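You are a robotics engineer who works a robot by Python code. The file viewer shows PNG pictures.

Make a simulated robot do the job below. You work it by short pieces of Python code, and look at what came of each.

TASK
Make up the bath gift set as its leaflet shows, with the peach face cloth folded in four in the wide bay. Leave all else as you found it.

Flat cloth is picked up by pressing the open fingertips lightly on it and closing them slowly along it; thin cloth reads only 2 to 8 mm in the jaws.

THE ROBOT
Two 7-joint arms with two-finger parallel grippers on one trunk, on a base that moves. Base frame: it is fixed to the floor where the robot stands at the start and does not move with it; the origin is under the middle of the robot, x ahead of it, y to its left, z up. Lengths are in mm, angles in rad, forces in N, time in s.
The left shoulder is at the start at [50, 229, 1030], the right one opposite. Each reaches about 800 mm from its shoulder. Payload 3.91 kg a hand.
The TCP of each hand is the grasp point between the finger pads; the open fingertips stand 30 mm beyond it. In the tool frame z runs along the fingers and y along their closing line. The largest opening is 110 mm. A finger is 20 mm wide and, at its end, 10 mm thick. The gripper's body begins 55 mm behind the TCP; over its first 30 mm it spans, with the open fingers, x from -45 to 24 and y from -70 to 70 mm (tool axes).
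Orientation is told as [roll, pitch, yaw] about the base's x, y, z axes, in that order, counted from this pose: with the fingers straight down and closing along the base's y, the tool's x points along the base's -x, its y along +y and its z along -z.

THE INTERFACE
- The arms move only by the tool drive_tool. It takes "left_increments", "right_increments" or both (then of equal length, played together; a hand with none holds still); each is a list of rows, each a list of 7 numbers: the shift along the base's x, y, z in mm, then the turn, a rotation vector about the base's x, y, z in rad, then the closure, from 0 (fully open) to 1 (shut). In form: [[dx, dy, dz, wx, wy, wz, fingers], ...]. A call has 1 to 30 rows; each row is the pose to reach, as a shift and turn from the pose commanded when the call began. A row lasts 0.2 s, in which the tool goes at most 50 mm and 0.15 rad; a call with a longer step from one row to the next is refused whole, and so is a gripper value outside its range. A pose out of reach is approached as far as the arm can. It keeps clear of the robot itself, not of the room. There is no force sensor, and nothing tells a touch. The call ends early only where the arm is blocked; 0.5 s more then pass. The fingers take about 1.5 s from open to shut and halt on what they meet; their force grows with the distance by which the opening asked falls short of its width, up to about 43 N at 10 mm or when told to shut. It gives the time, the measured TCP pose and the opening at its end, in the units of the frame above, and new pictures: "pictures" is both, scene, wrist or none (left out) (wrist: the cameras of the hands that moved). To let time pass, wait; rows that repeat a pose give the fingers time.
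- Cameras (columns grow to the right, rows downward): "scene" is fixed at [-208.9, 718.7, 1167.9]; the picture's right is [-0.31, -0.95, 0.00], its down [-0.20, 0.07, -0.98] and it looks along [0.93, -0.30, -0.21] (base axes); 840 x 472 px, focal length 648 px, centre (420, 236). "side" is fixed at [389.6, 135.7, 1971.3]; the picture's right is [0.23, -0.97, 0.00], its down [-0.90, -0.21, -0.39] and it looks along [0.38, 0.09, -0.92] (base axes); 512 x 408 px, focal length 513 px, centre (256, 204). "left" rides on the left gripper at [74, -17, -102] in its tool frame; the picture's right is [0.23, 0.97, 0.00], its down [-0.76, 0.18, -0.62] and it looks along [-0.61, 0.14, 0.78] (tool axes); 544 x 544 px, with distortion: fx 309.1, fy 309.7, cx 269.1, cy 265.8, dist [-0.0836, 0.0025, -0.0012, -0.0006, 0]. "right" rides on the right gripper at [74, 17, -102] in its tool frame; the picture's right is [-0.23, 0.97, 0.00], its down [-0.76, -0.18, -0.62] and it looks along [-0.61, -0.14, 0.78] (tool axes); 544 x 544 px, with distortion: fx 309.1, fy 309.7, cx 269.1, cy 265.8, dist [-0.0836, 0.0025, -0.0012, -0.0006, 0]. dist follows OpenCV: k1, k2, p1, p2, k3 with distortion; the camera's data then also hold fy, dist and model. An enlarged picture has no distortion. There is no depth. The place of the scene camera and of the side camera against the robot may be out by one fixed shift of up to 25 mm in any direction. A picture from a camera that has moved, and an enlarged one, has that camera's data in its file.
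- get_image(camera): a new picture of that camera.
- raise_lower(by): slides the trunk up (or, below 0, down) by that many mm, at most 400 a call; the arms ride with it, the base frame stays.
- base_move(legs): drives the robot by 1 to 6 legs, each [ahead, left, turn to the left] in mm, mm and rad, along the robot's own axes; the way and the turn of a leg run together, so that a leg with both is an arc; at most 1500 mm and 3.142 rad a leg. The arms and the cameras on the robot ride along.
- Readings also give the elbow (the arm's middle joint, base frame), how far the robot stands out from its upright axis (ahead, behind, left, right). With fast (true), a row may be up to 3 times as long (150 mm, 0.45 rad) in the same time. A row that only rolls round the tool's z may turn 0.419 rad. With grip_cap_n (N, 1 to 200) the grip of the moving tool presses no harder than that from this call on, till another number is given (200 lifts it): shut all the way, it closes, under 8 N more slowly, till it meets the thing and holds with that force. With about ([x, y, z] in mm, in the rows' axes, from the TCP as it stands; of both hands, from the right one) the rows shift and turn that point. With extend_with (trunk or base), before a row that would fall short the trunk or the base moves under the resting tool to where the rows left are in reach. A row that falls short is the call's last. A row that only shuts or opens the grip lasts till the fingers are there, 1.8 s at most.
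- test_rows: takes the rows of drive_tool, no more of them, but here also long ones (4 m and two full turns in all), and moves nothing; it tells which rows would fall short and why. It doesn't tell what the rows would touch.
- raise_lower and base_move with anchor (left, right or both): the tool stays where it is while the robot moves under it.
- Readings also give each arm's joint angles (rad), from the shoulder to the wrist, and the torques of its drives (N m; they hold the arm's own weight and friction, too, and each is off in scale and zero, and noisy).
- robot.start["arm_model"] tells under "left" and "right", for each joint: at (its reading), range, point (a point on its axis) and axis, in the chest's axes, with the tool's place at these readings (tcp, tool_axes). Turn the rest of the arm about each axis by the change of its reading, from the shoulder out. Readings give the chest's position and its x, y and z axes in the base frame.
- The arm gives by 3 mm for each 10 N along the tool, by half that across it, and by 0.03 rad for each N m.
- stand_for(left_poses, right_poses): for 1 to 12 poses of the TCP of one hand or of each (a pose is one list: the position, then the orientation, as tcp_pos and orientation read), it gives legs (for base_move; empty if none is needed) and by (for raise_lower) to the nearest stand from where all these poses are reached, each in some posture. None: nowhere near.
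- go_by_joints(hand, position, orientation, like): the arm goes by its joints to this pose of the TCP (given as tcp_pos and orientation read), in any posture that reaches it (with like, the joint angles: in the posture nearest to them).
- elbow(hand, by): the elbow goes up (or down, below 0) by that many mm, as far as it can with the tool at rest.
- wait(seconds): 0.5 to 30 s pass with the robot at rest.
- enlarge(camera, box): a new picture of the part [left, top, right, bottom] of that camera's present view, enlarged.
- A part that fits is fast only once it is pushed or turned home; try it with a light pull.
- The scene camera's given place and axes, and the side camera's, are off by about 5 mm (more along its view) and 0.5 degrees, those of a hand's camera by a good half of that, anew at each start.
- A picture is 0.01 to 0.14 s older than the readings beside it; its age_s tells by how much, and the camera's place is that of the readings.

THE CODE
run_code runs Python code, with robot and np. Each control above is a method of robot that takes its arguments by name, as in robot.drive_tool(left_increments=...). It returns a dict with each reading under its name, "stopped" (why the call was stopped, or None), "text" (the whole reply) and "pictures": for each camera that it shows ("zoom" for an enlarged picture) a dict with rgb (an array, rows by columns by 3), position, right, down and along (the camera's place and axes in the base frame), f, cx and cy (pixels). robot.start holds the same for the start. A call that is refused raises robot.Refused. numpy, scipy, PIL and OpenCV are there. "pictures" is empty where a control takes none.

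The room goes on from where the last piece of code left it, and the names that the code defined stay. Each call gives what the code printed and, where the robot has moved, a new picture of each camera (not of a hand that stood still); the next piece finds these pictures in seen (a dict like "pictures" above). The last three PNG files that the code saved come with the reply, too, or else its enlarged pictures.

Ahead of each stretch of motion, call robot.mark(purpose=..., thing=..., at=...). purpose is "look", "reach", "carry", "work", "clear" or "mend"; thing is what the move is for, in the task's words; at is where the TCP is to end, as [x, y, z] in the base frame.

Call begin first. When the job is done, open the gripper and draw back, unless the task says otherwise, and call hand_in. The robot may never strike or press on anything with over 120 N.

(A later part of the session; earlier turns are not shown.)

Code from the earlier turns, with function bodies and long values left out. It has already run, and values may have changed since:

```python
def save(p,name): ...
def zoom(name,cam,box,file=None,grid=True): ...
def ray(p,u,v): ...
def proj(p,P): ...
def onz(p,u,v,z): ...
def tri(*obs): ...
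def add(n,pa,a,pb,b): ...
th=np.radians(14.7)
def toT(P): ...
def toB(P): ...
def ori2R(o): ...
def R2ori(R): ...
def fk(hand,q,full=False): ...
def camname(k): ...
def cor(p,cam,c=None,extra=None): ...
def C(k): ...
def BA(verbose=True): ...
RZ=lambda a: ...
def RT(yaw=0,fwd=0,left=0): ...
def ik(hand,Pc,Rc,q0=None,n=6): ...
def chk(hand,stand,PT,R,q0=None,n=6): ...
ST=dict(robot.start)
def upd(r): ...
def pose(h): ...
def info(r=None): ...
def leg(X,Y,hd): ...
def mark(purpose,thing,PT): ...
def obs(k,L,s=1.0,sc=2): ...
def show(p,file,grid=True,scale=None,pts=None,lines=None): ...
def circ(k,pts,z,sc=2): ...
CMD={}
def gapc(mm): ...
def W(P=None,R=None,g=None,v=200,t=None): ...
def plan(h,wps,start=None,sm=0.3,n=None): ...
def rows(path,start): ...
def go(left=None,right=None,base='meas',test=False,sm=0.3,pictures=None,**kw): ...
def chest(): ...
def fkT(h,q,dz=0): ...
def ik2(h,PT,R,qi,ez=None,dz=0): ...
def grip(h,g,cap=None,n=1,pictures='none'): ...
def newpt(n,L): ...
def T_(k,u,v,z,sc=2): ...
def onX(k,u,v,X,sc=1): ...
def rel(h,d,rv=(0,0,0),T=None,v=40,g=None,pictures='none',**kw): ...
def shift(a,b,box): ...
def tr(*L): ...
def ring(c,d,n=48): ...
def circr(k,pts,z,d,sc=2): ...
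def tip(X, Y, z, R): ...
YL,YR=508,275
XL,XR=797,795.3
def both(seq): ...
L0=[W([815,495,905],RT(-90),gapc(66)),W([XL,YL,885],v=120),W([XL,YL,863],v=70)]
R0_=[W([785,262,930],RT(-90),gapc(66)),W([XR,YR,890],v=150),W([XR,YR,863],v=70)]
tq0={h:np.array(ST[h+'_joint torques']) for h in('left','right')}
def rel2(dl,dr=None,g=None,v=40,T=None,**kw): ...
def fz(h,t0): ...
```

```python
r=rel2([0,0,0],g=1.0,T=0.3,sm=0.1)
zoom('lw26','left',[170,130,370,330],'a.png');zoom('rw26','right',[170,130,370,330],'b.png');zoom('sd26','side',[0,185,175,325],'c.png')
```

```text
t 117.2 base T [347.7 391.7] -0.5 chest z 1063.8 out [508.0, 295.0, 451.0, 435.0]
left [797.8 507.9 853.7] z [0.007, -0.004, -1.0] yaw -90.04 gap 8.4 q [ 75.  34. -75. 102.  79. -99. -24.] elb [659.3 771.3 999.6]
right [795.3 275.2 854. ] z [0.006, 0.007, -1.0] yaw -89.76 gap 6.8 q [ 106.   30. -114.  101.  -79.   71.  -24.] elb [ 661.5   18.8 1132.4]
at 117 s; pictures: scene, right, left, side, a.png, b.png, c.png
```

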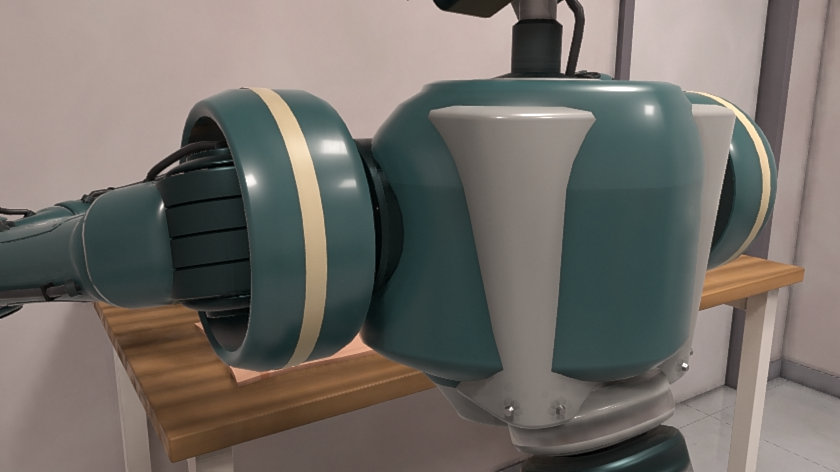

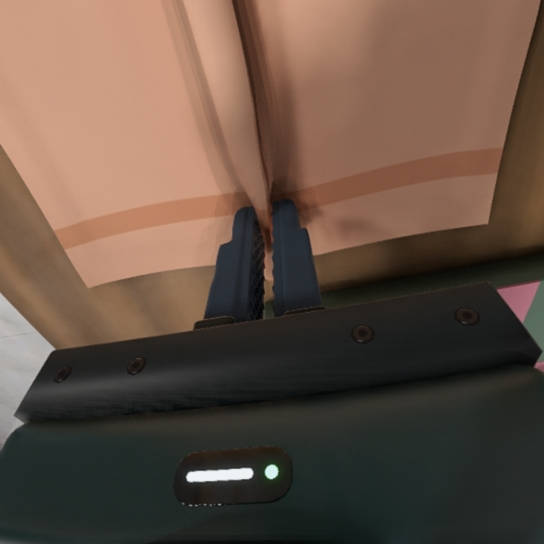

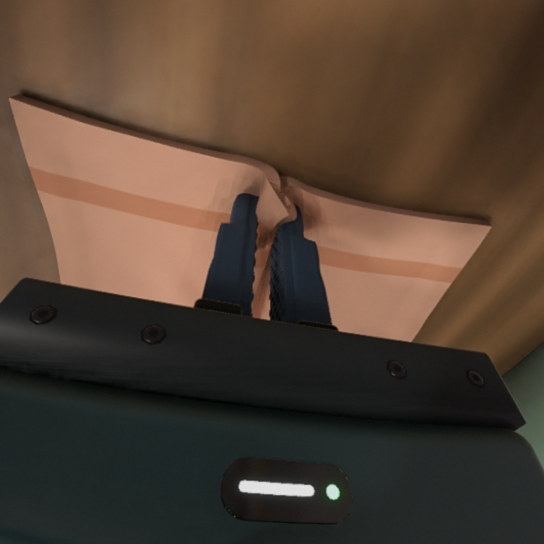

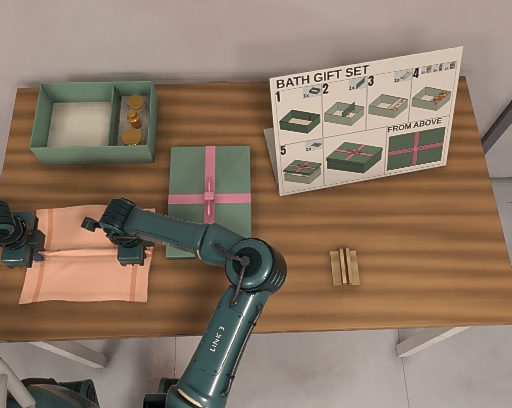

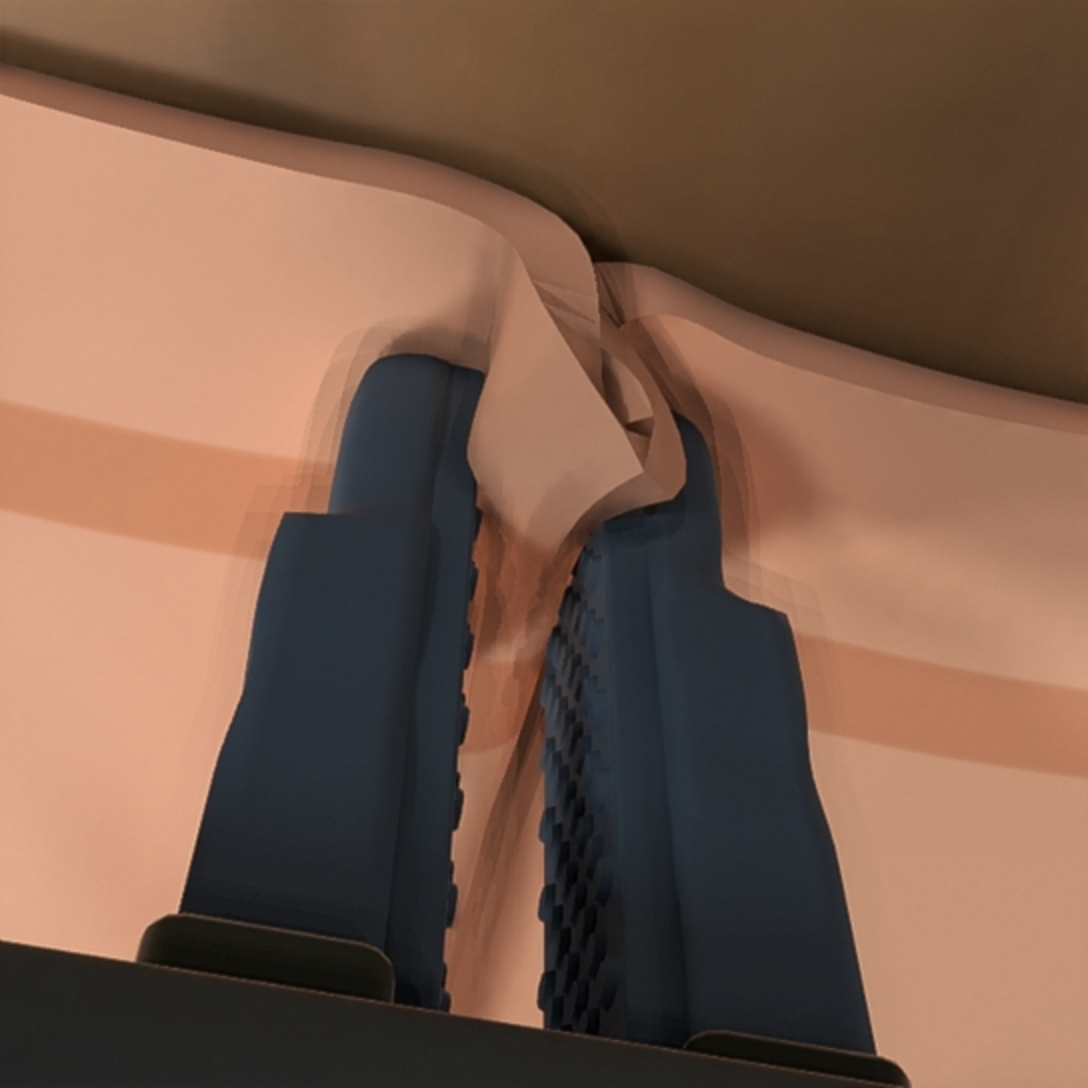

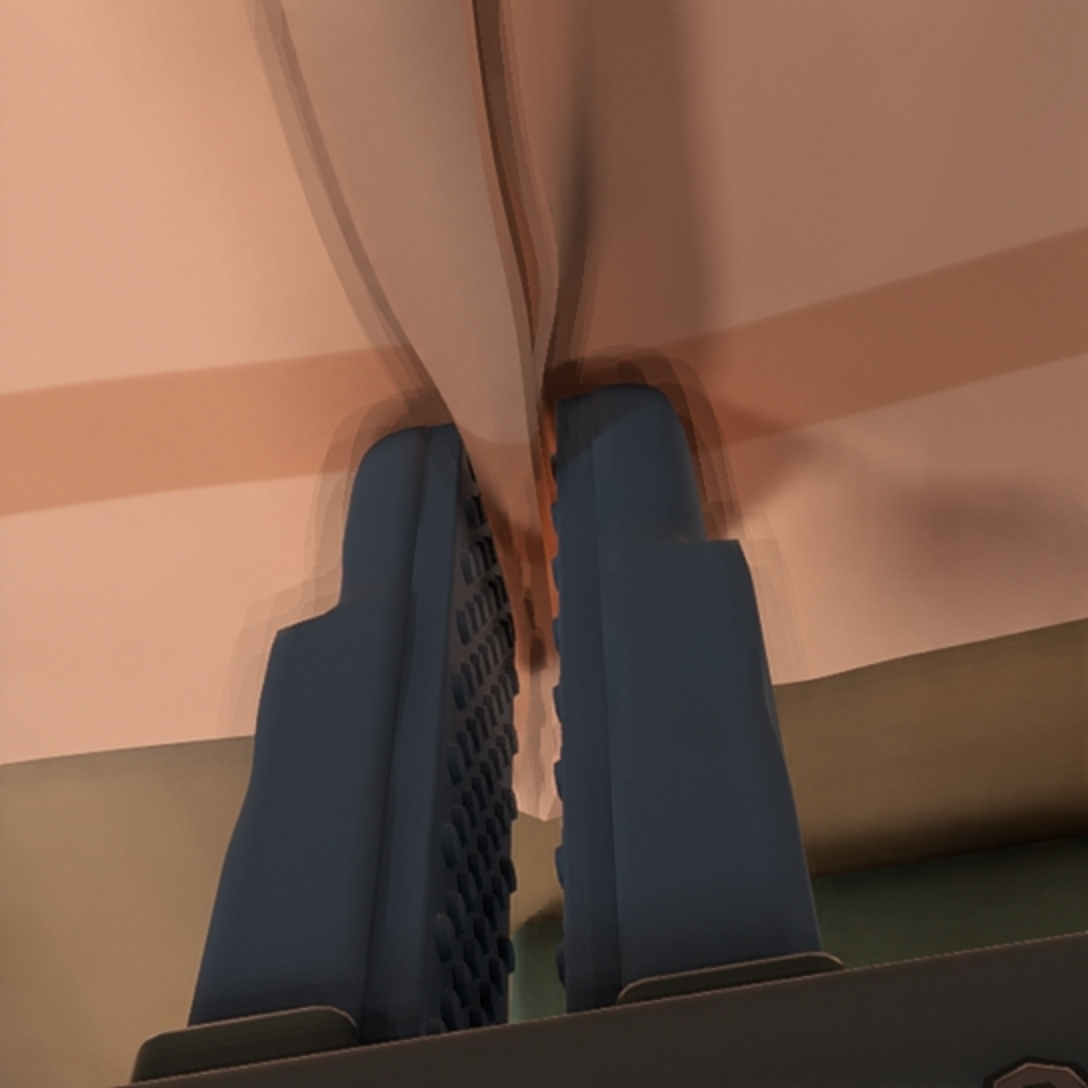

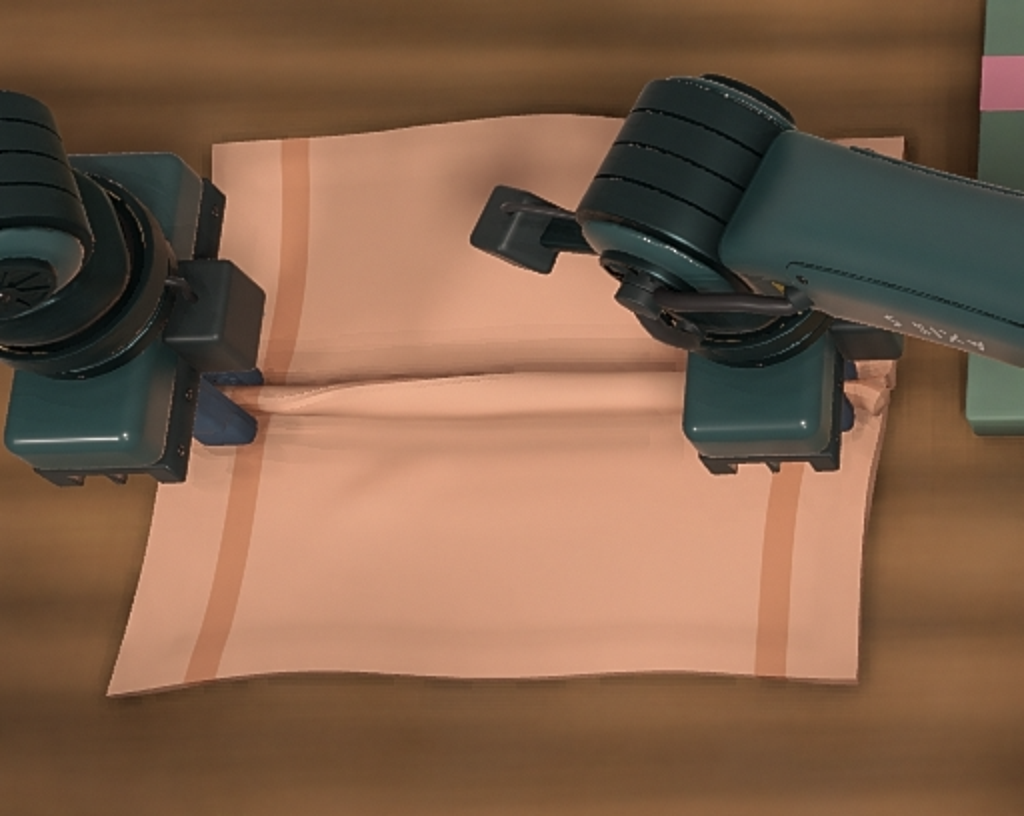

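```python
mark('work','peach face cloth',tip(825,YL,838,RT(-90,40)))
Ls,Rs=both([(796,860,0,None,60),(800,945,0,None,110),(830,968,0,None,110),(915,968,5,None,110)])
r=go(Ls,Rs,base='cmd',pictures='none')
zoom('sd27','side',[0,120,200,280],'c.png')
```

```text
t 120.7 base T [347.7 391.7] -0.5 chest z 1063.6 out [620.0, 295.0, 393.0, 382.0]
left [914.3 508.5 997. ] z [0.087, -0.005, -0.996] yaw -89.85 gap 6.2 q [100.  22. -84.  69.  92. -99. -43.] elb [ 687.9  713.  1120.1]
right [912.9 274.4 997.4] z [0.084, 0.005, -0.996] yaw -90.13 gap 6.7 q [ 113.   19. -106.   67.  -70.   87.  -45.] elb [ 673.6   73.9 1177.7]
at 122 s; pictures: scene, right, left, side, c.png
```

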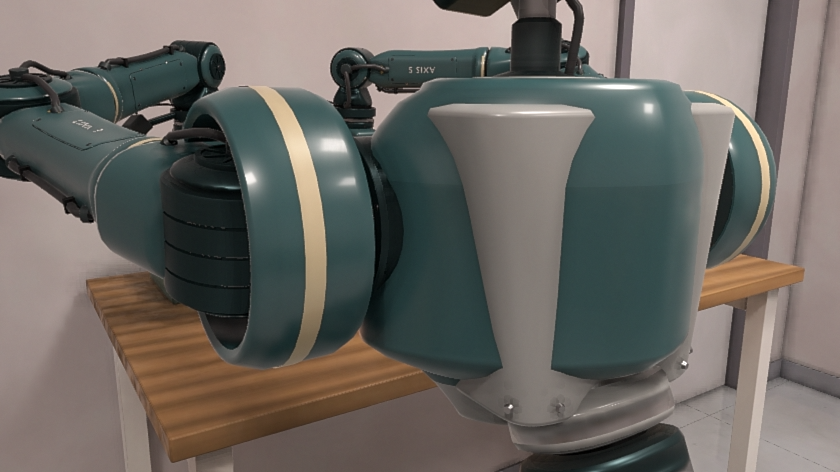

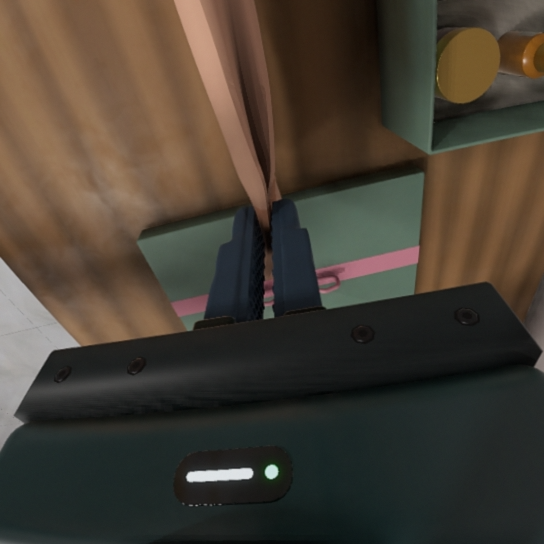

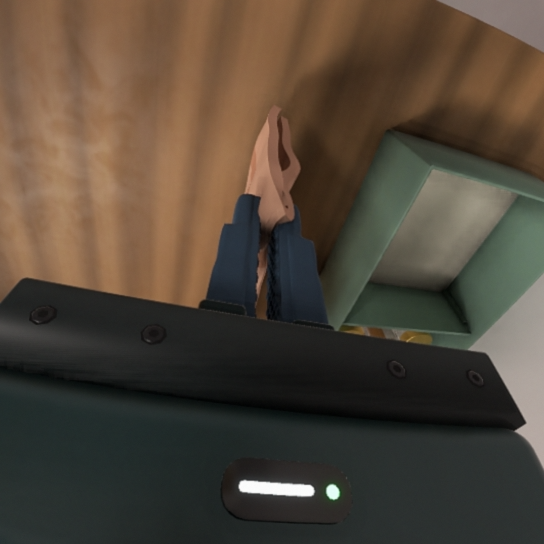

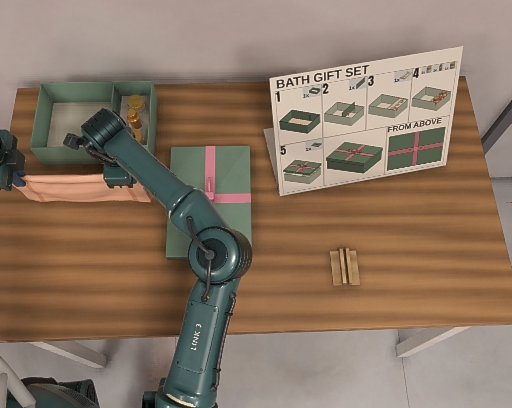

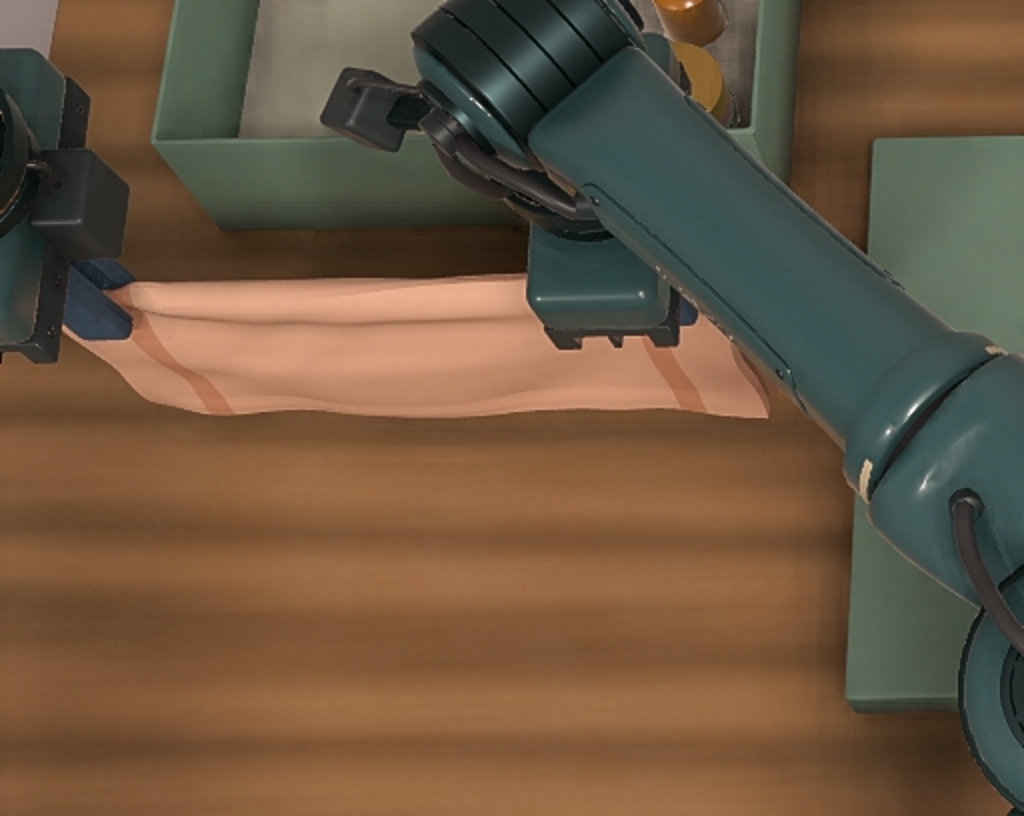

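```python
mark('work','peach face cloth',tip(778,YL,838,RT(-90,40)))
Ls,Rs=both([(916,942,8,None,80),(875,921,15,None,90),(820,873,28,None,90),(778,838,40,None,80)])
r=go(Ls,Rs,base='cmd',test=True)
if 'every row' in r['text']: r=go(Ls,Rs,base='cmd',pictures='none')
zoom('sd28','side',[0,170,200,330],'c.png')
```

```text
15 rows; every row is in reach
t 125.6 base T [347.7 391.6] -0.5 chest z 1065.5 out [443.0, 295.0, 483.0, 444.0]
left [759.5 508.6 860.8] z [0.642, 0.002, -0.767] yaw -89.81 gap 5.3 q [  86.   42. -100.  135.   40.  -88.    8.] elb [ 642.8  808.  1049.3]
right [756.5 276.5 859.7] z [0.642, 0.0, -0.767] yaw -89.88 gap 6.3 q [ 110.   31. -124.  134. -134.   74.   25.] elb [ 653.6   10.8 1150.8]
at 126 s; pictures: scene, right, left, side, c.png
```

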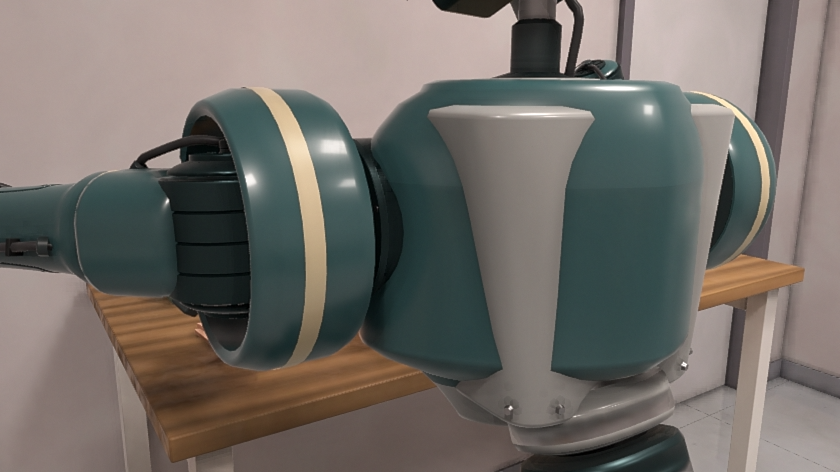

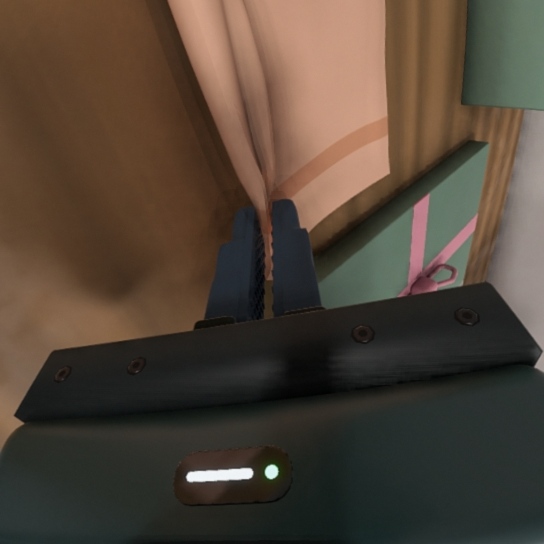

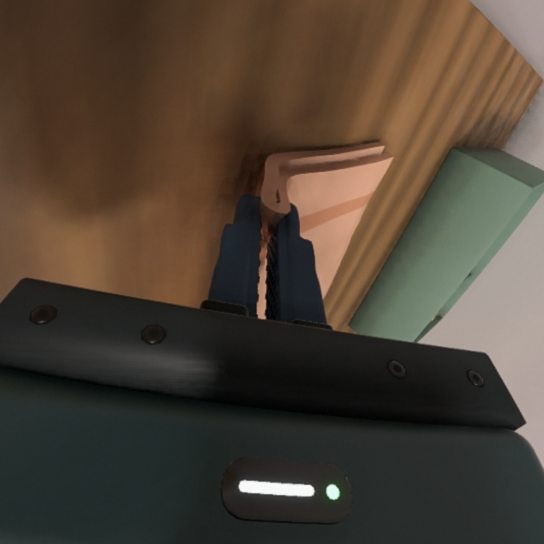

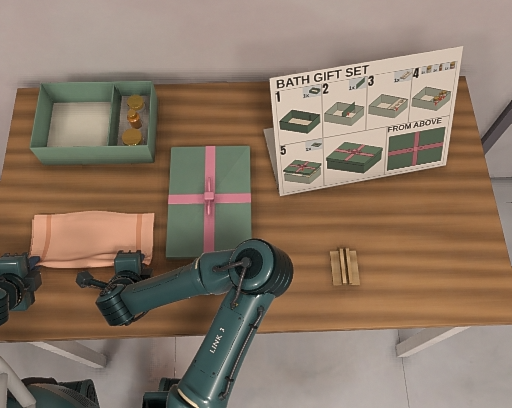

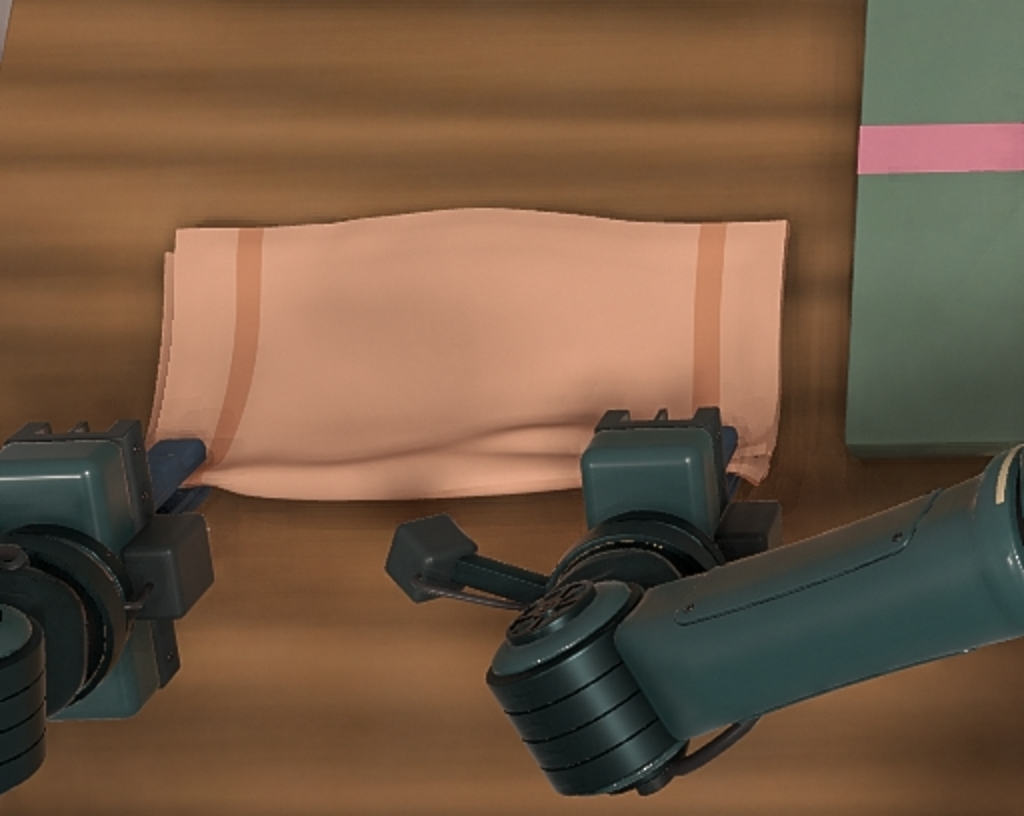

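```python
mark('clear','peach face cloth',tip(745,YL,905,RT(-90,10)))
Ls,Rs=both([(777,840,40,gapc(26),5),(748,858,33,gapc(30),50),(742,905,10,None,100)])
Ls[0]['t']=Rs[0]['t']=0.8
r=go(Ls,Rs,base='cmd',test=True)
if 'every row' in r['text']: r=go(Ls,Rs,base='cmd',pictures='none')
zoom('sd29','side',[0,170,200,330],'c.png')
```

```text
12 rows; every row is in reach
t 129.0 base T [347.7 391.6] -0.5 chest z 1065.1 out [438.0, 295.0, 476.0, 461.0]
left [738.8 507.7 936.1] z [0.175, 0.0, -0.985] yaw -89.93 gap 29.5 q [ 96.  41. -85. 122.  89. -93.  -8.] elb [ 644.2  801.8 1096.8]
right [736.2 275.6 935.2] z [0.172, 0.004, -0.985] yaw -89.85 gap 29.6 q [ 120.   36. -111.  121.  -80.   74.  -10.] elb [ 625.9   -7.8 1187.7]
at 129 s; pictures: scene, right, left, side, c.png
```

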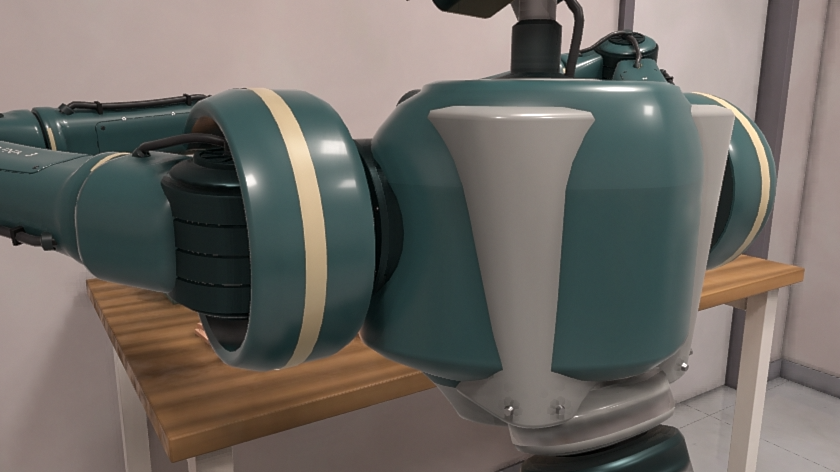

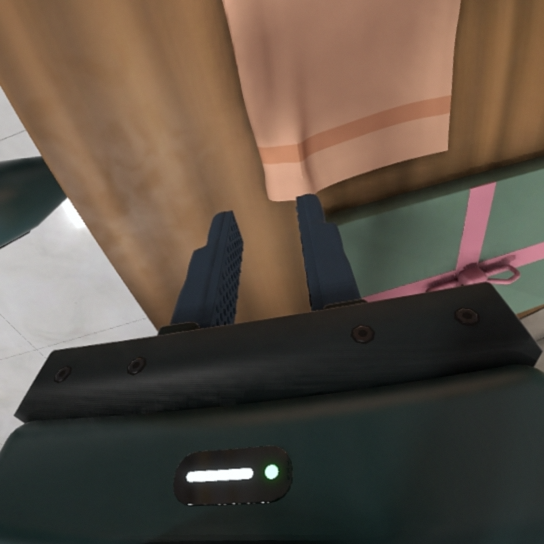

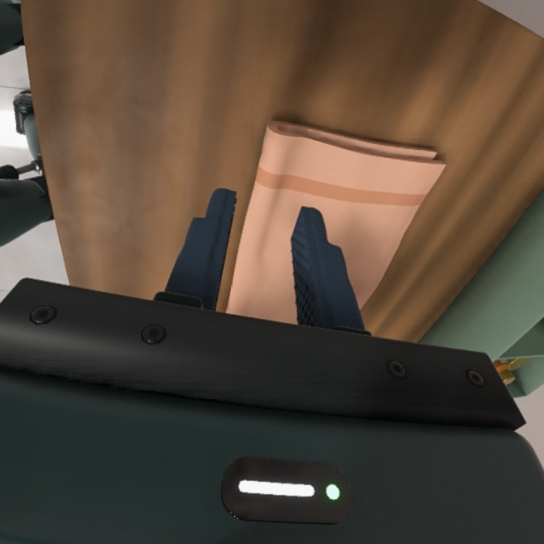

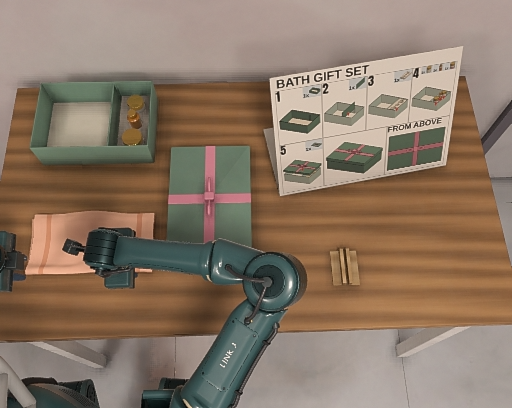

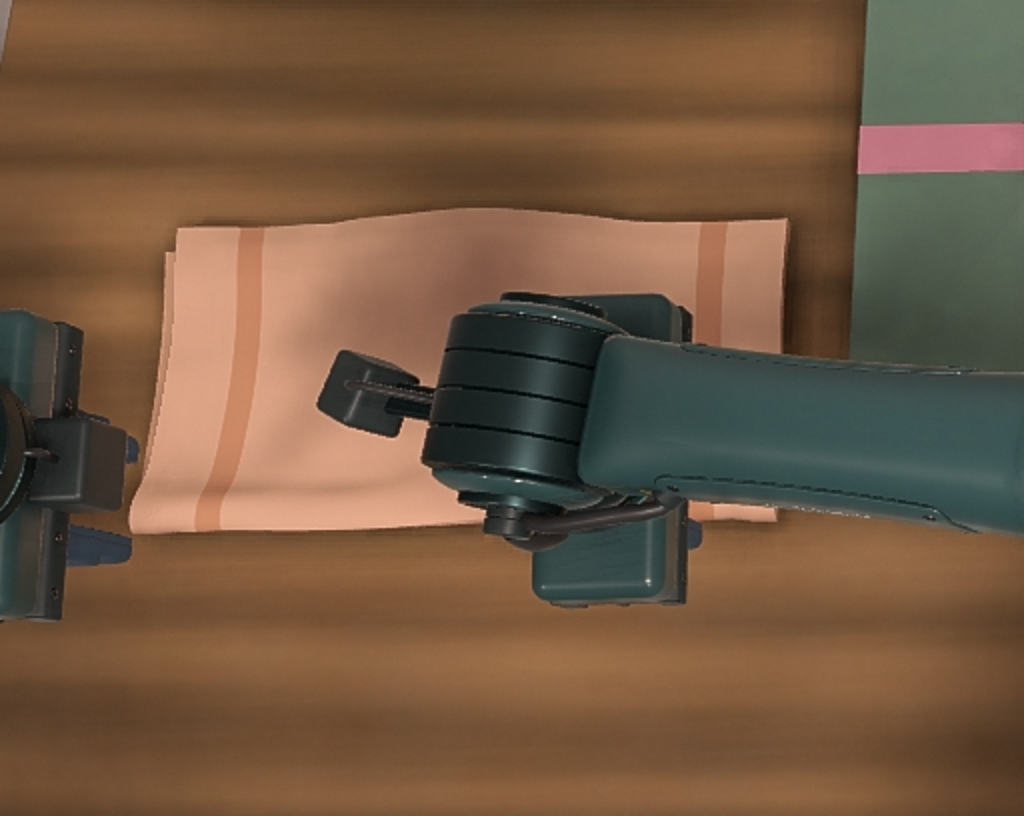

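```python
pts=dict(BLtop=((177,228),832),BLbot=((165,253),826),Bmid=((480,208),832),BR=((788,219),832),FL=((130,530),828),Fmid=((400,529),828),FR=((777,521),828),Lmid=((160,400),830),Rmid=((783,340),830))
Q={n:T_('sd29',*q,z) for n,(q,z) in pts.items()}
for n in Q: print(n,Q[n])
Xc=(Q['Bmid'][0]+Q['Fmid'][0])/2; Yc=(Q['Lmid'][1]+Q['Rmid'][1])/2; print(Xc,Yc)
yw=np.degrees(np.arctan2(-(Q['BLtop'][0]+Q['FL'][0]-Q['BR'][0]-Q['FR'][0]),Q['BLtop'][1]+Q['FL'][1]-Q['BR'][1]-Q['FR'][1]));print(yw)
Lw=[W([790,440,925],RT(-30),gapc(76)),W([Xc-2,Yc,900],RT(yw+1),v=120),W([Xc-2,Yc,868],v=70)]
Rw=[W([715,190,975],RT(-90)),W([700,130,1010])]
r=go(Lw,Rw,base='cmd',test=True)
```

```text
BLtop [895.4 531.8 832. ]
BLbot [885.6 538.3 826. ]
Bmid [901.1 393.3 832. ]
BR [891.2 250.8 832. ]
FL [753.4 534.3 828. ]
Fmid [750.2 415.5 828. ]
FR [748.6 249.6 828. ]
Lmid [812.7 528.7 830. ]
Rmid [832.7 250.6 830. ]
825.6500227781969 389.6861142216073
-0.9066831178657881
16 rows; every row is in reach
at 129 s; pictures: scene, side
```

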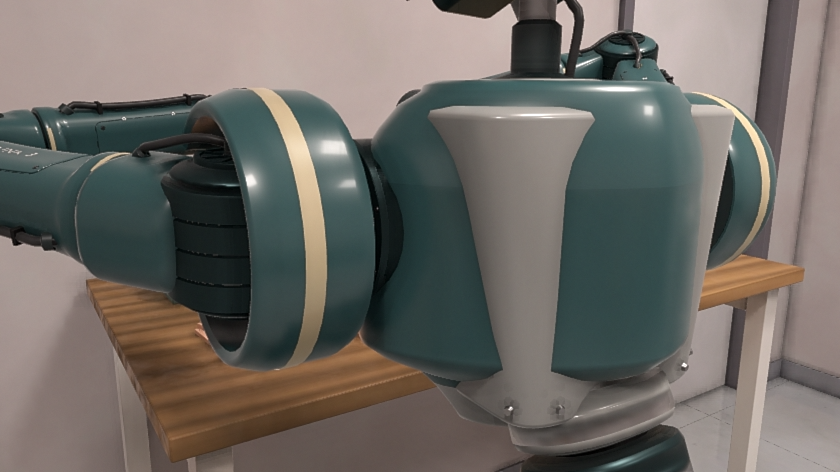

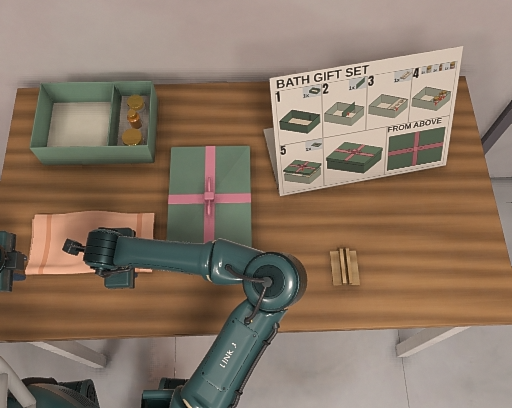

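```python
Xc,Yc=822.5,394.5
mark('reach','peach face cloth',[Xc,Yc,857])
Lw=[W([790,440,925],RT(-30),gapc(76)),W([Xc,Yc,900],RT(-0.9),v=120),W([Xc,Yc,868],v=70)]
Rw=[W([715,190,975],RT(-90),v=130),W([700,130,1010],v=110),W(t=1.3)]
r=go(Lw,Rw,base='cmd',pictures='none')
t0=np.array(ST['left_joint torques'])
r=rel('left',[0,0,-11.5],v=20); print(fz('left',t0),CMD['left'][0])
```

```text
t 132.7 base T [347.8 391.7] -0.5 chest z 1063.2 out [523.0, 295.0, 342.0, 561.0]
left [823.9 396.6 868.3] z [0.004, 0.002, -1.0] yaw -0.95 gap 75.6 q [ 90.  14. -91.  84.  90. -89.  69.] elb [ 705.4  670.9 1063.3]
right [ 699.9  129.2 1010.3] z [0.005, 0.003, -1.0] yaw -89.82 gap 29.6 q [ 131.   62. -109.  121.  -66.   95.  -34.] elb [ 516.6 -107.8 1161.4]
t 134.0 base T [347.7 391.7] -0.5 chest z 1063.3 out [523.0, 295.0, 342.0, 562.0]
left [823.1 396.2 857.2] z [0.004, 0.001, -1.0] yaw -0.95 gap 75.6 q [ 89.  14. -92.  84.  89. -88.  69.] elb [ 699.6  670.4 1057.2]
right [ 699.8  129.2 1010.3] z [0.005, 0.003, -1.0] yaw -89.82 gap 29.6 q [ 131.   62. -109.  121.  -66.   95.  -34.] elb [ 516.6 -107.8 1161.4]
[-0.6 -0.3 -2.6] [822.5 394.5 856.5]
at 134 s; pictures: scene, right, left, side
```

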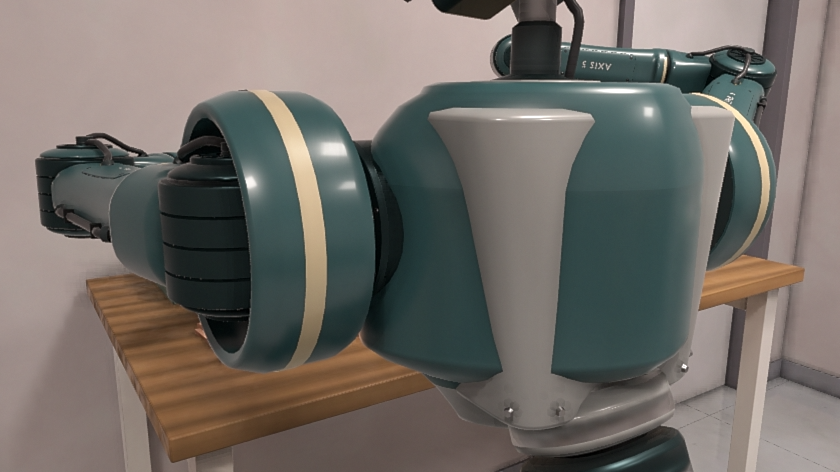

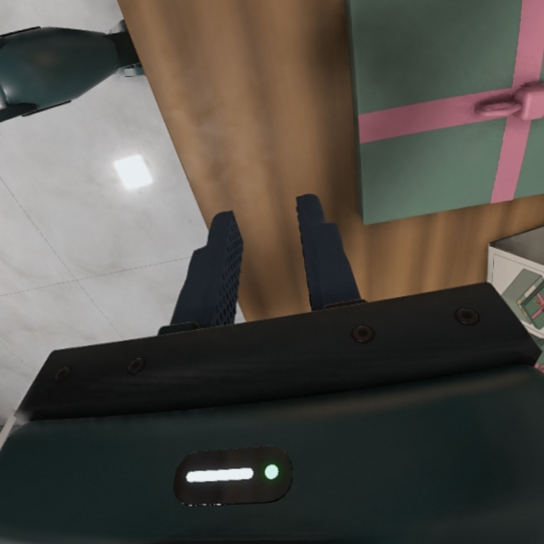

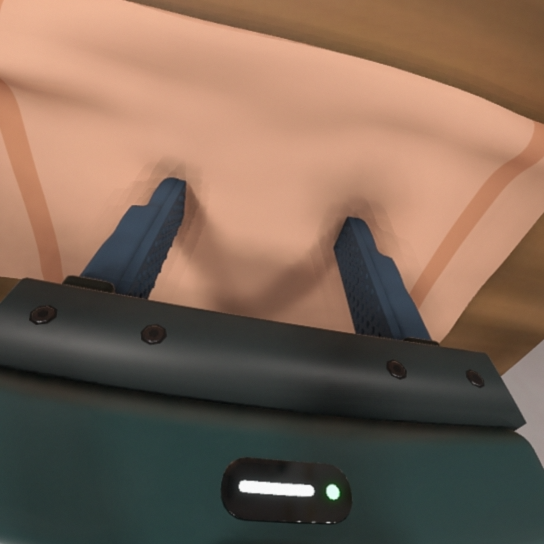

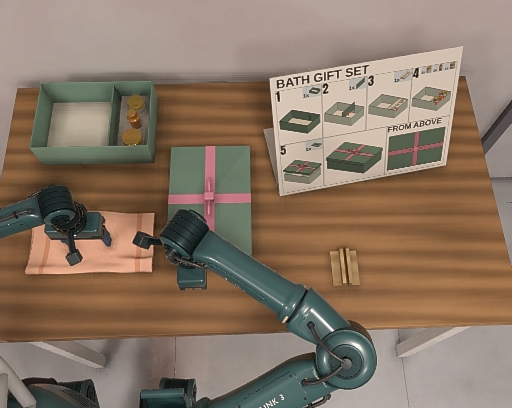

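```python
mark('work','peach face cloth',[Xc,Yc,856])
r=rel('left',[0,0,-1.5],T=0.2,sm=0.05);print(fz('left',t0))
r=rel('left',[0,0,-0.2],g=gapc(44),T=0.9,sm=0.1);print(fz('left',t0))
zoom('sd30','side',[0,170,200,330],'c.png')
```

```text
t 134.6 base T [347.8 391.7] -0.5 chest z 1063.2 out [523.0, 295.0, 342.0, 562.0]
left [824.1 395.5 856.7] z [0.006, 0.001, -1.0] yaw -0.95 gap 75.3 q [ 89.  14. -92.  84.  89. -88.  69.] elb [ 699.6  670.4 1057.2]
right [ 699.6  129.2 1010.4] z [0.005, 0.003, -1.0] yaw -89.82 gap 29.6 q [ 131.   62. -109.  121.  -66.   95.  -34.] elb [ 516.6 -107.8 1161.4]
[-0.3 -0.7 -4.3]
t 141.7 base T [347.8 391.7] -0.5 chest z 1063.2 out [523.0, 295.0, 343.0, 562.0]
left [822.3 394.7 857.7] z [0.009, -0.002, -1.0] yaw -1.06 gap 42.0 q [ 89.  14. -91.  84.  89. -88.  69.] elb [ 699.6  670.4 1057.2]
right [ 699.9  129.  1010.3] z [0.005, 0.003, -1.0] yaw -89.82 gap 29.6 q [ 131.   62. -109.  121.  -66.   95.  -34.] elb [ 516.6 -107.8 1161.4]
[-3.   1.7 -2.2]
at 142 s; pictures: scene, left, side, c.png
```

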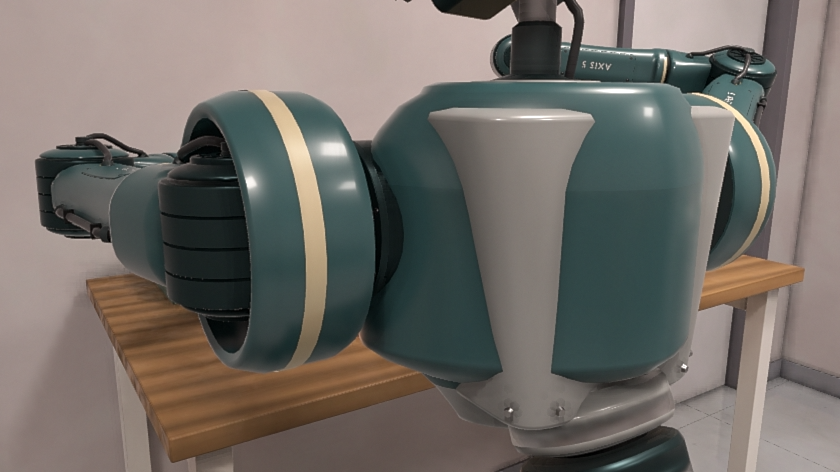

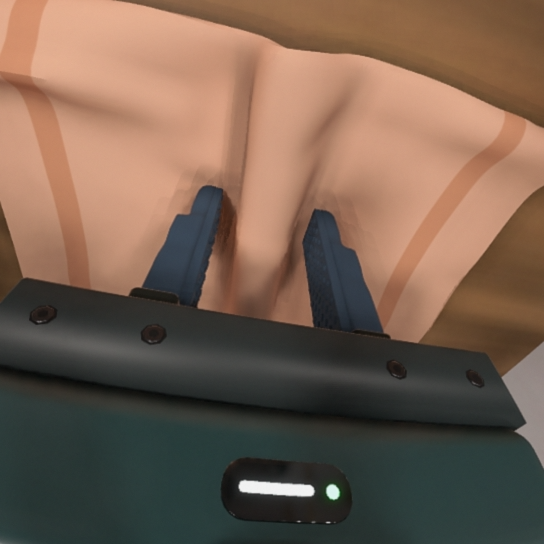

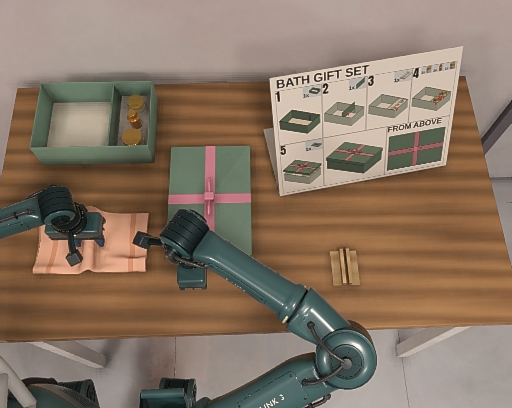

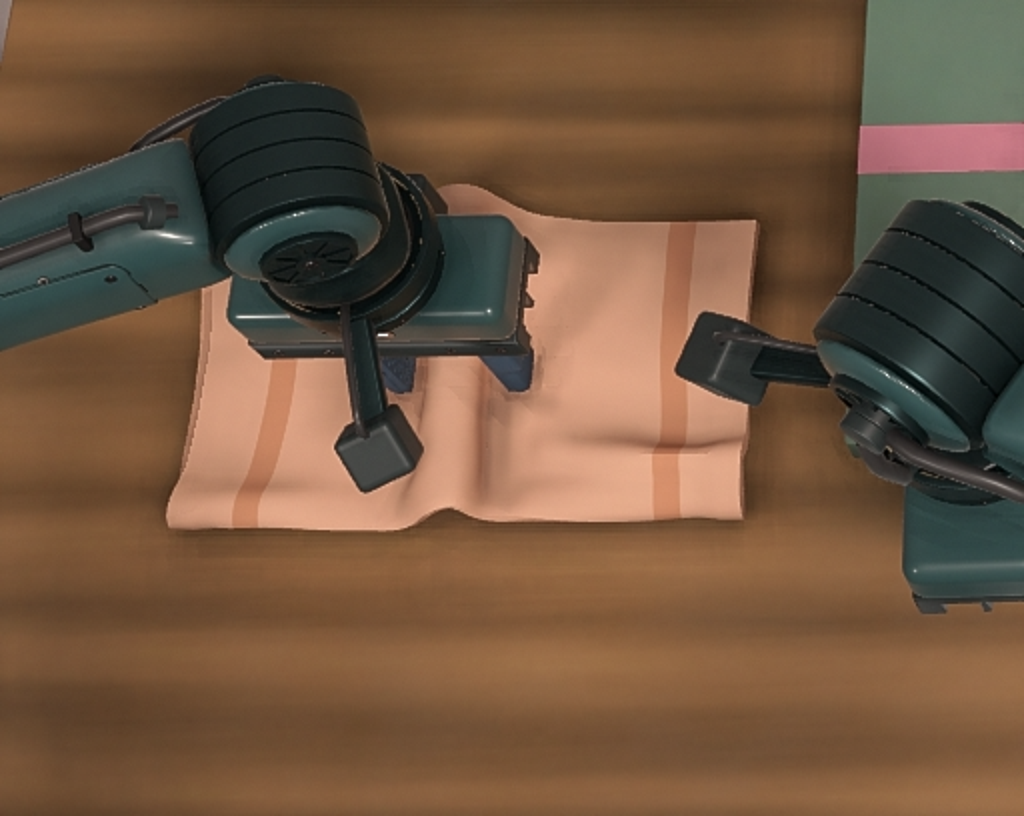

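```python
r=rel('left',[0,0,0],g=gapc(22),T=0.5,sm=0.1)
grip('left',1.0,cap=25)
zoom('sd31','side',[0,170,200,330],'c.png')
```

```text
t 147.9 base T [347.7 391.6] -0.5 chest z 1063.2 out [523.0, 295.0, 341.0, 562.0]
left [822.5 394.5 857.7] z [0.004, -0.0, -1.0] yaw -0.95 gap 21.0 q [ 89.  14. -91.  84.  89. -88.  69.] elb [ 704.1  669.  1058.6]
right [ 699.7  129.1 1010.4] z [0.005, 0.003, -1.0] yaw -89.82 gap 29.6 q [ 131.   62. -109.  121.  -66.   95.  -34.] elb [ 516.6 -107.8 1161.4]
left gap 10.2 None
at 149 s; pictures: scene, left, side, c.png
```

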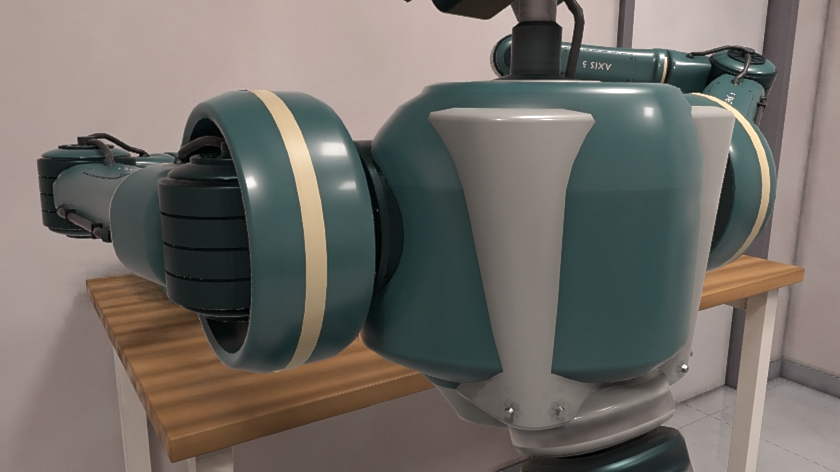

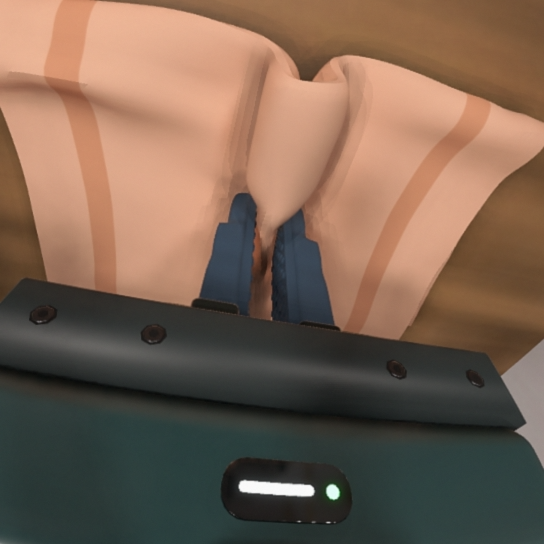

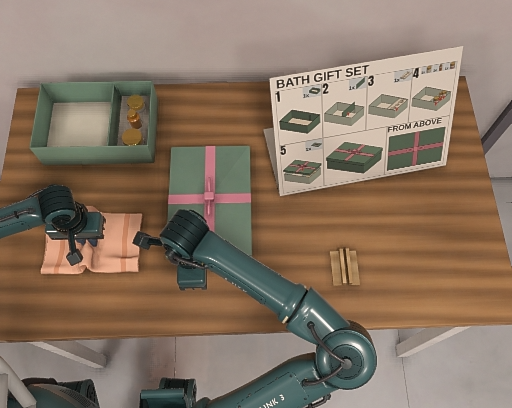

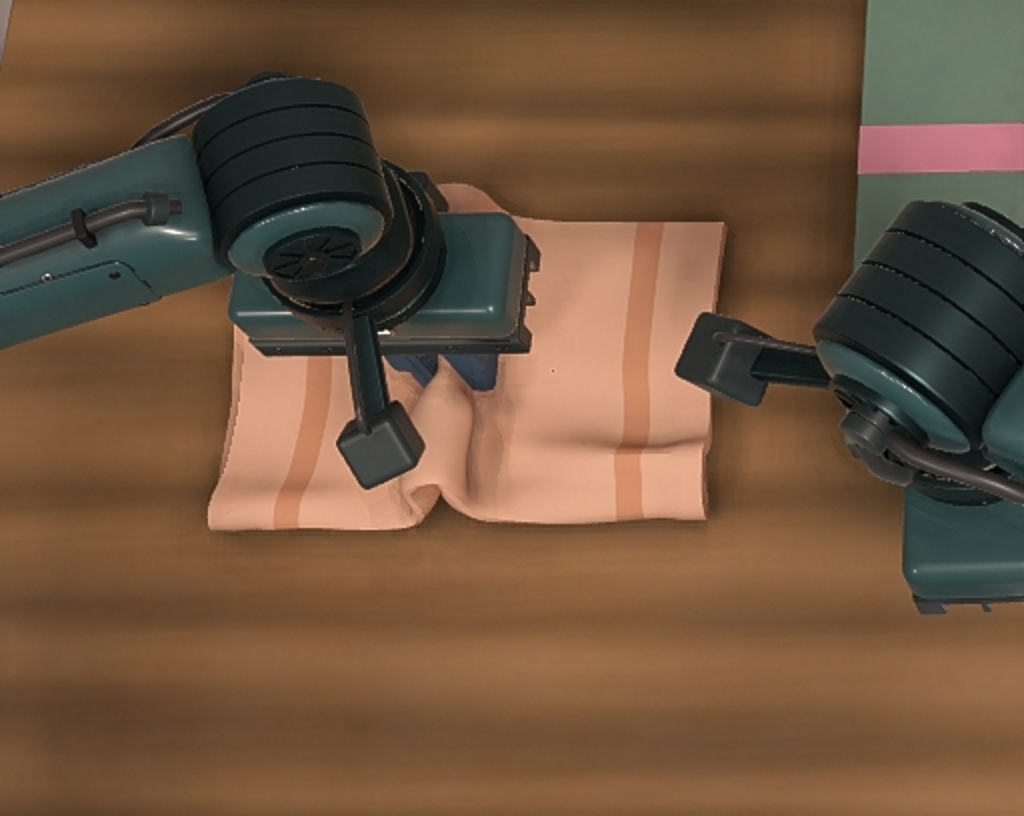

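```python
mark('carry','peach face cloth',[1124,395,872])
P,R=CMD['left']
r=go([W(P+[0,0,35],v=50),W(P+[3,0,120],v=90),W([850,392,1000],v=90),W([905,388,1003],v=100)],base='cmd',pictures='none')
zoom('sd32','side',[20,130,170,250],'c.png');zoom('lw32','left',[130,0,430,300],'b.png')
```

```text
t 152.6 base T [347.7 391.7] -0.5 chest z 1065.8 out [608.0, 295.0, 295.0, 562.0]
left [ 905.9  389.3 1003.3] z [0.002, 0.001, -1.0] yaw -1.01 gap 9.2 q [ 102.    1.  -85.   49.   95. -102.   48.] elb [ 699.9  601.6 1132.3]
right [ 700.   129.1 1010.3] z [0.005, 0.003, -1.0] yaw -89.82 gap 29.6 q [ 130.   62. -109.  121.  -66.   95.  -34.] elb [ 517.2 -110.2 1164.5]
at 154 s; pictures: scene, left, side, c.png, b.png
```

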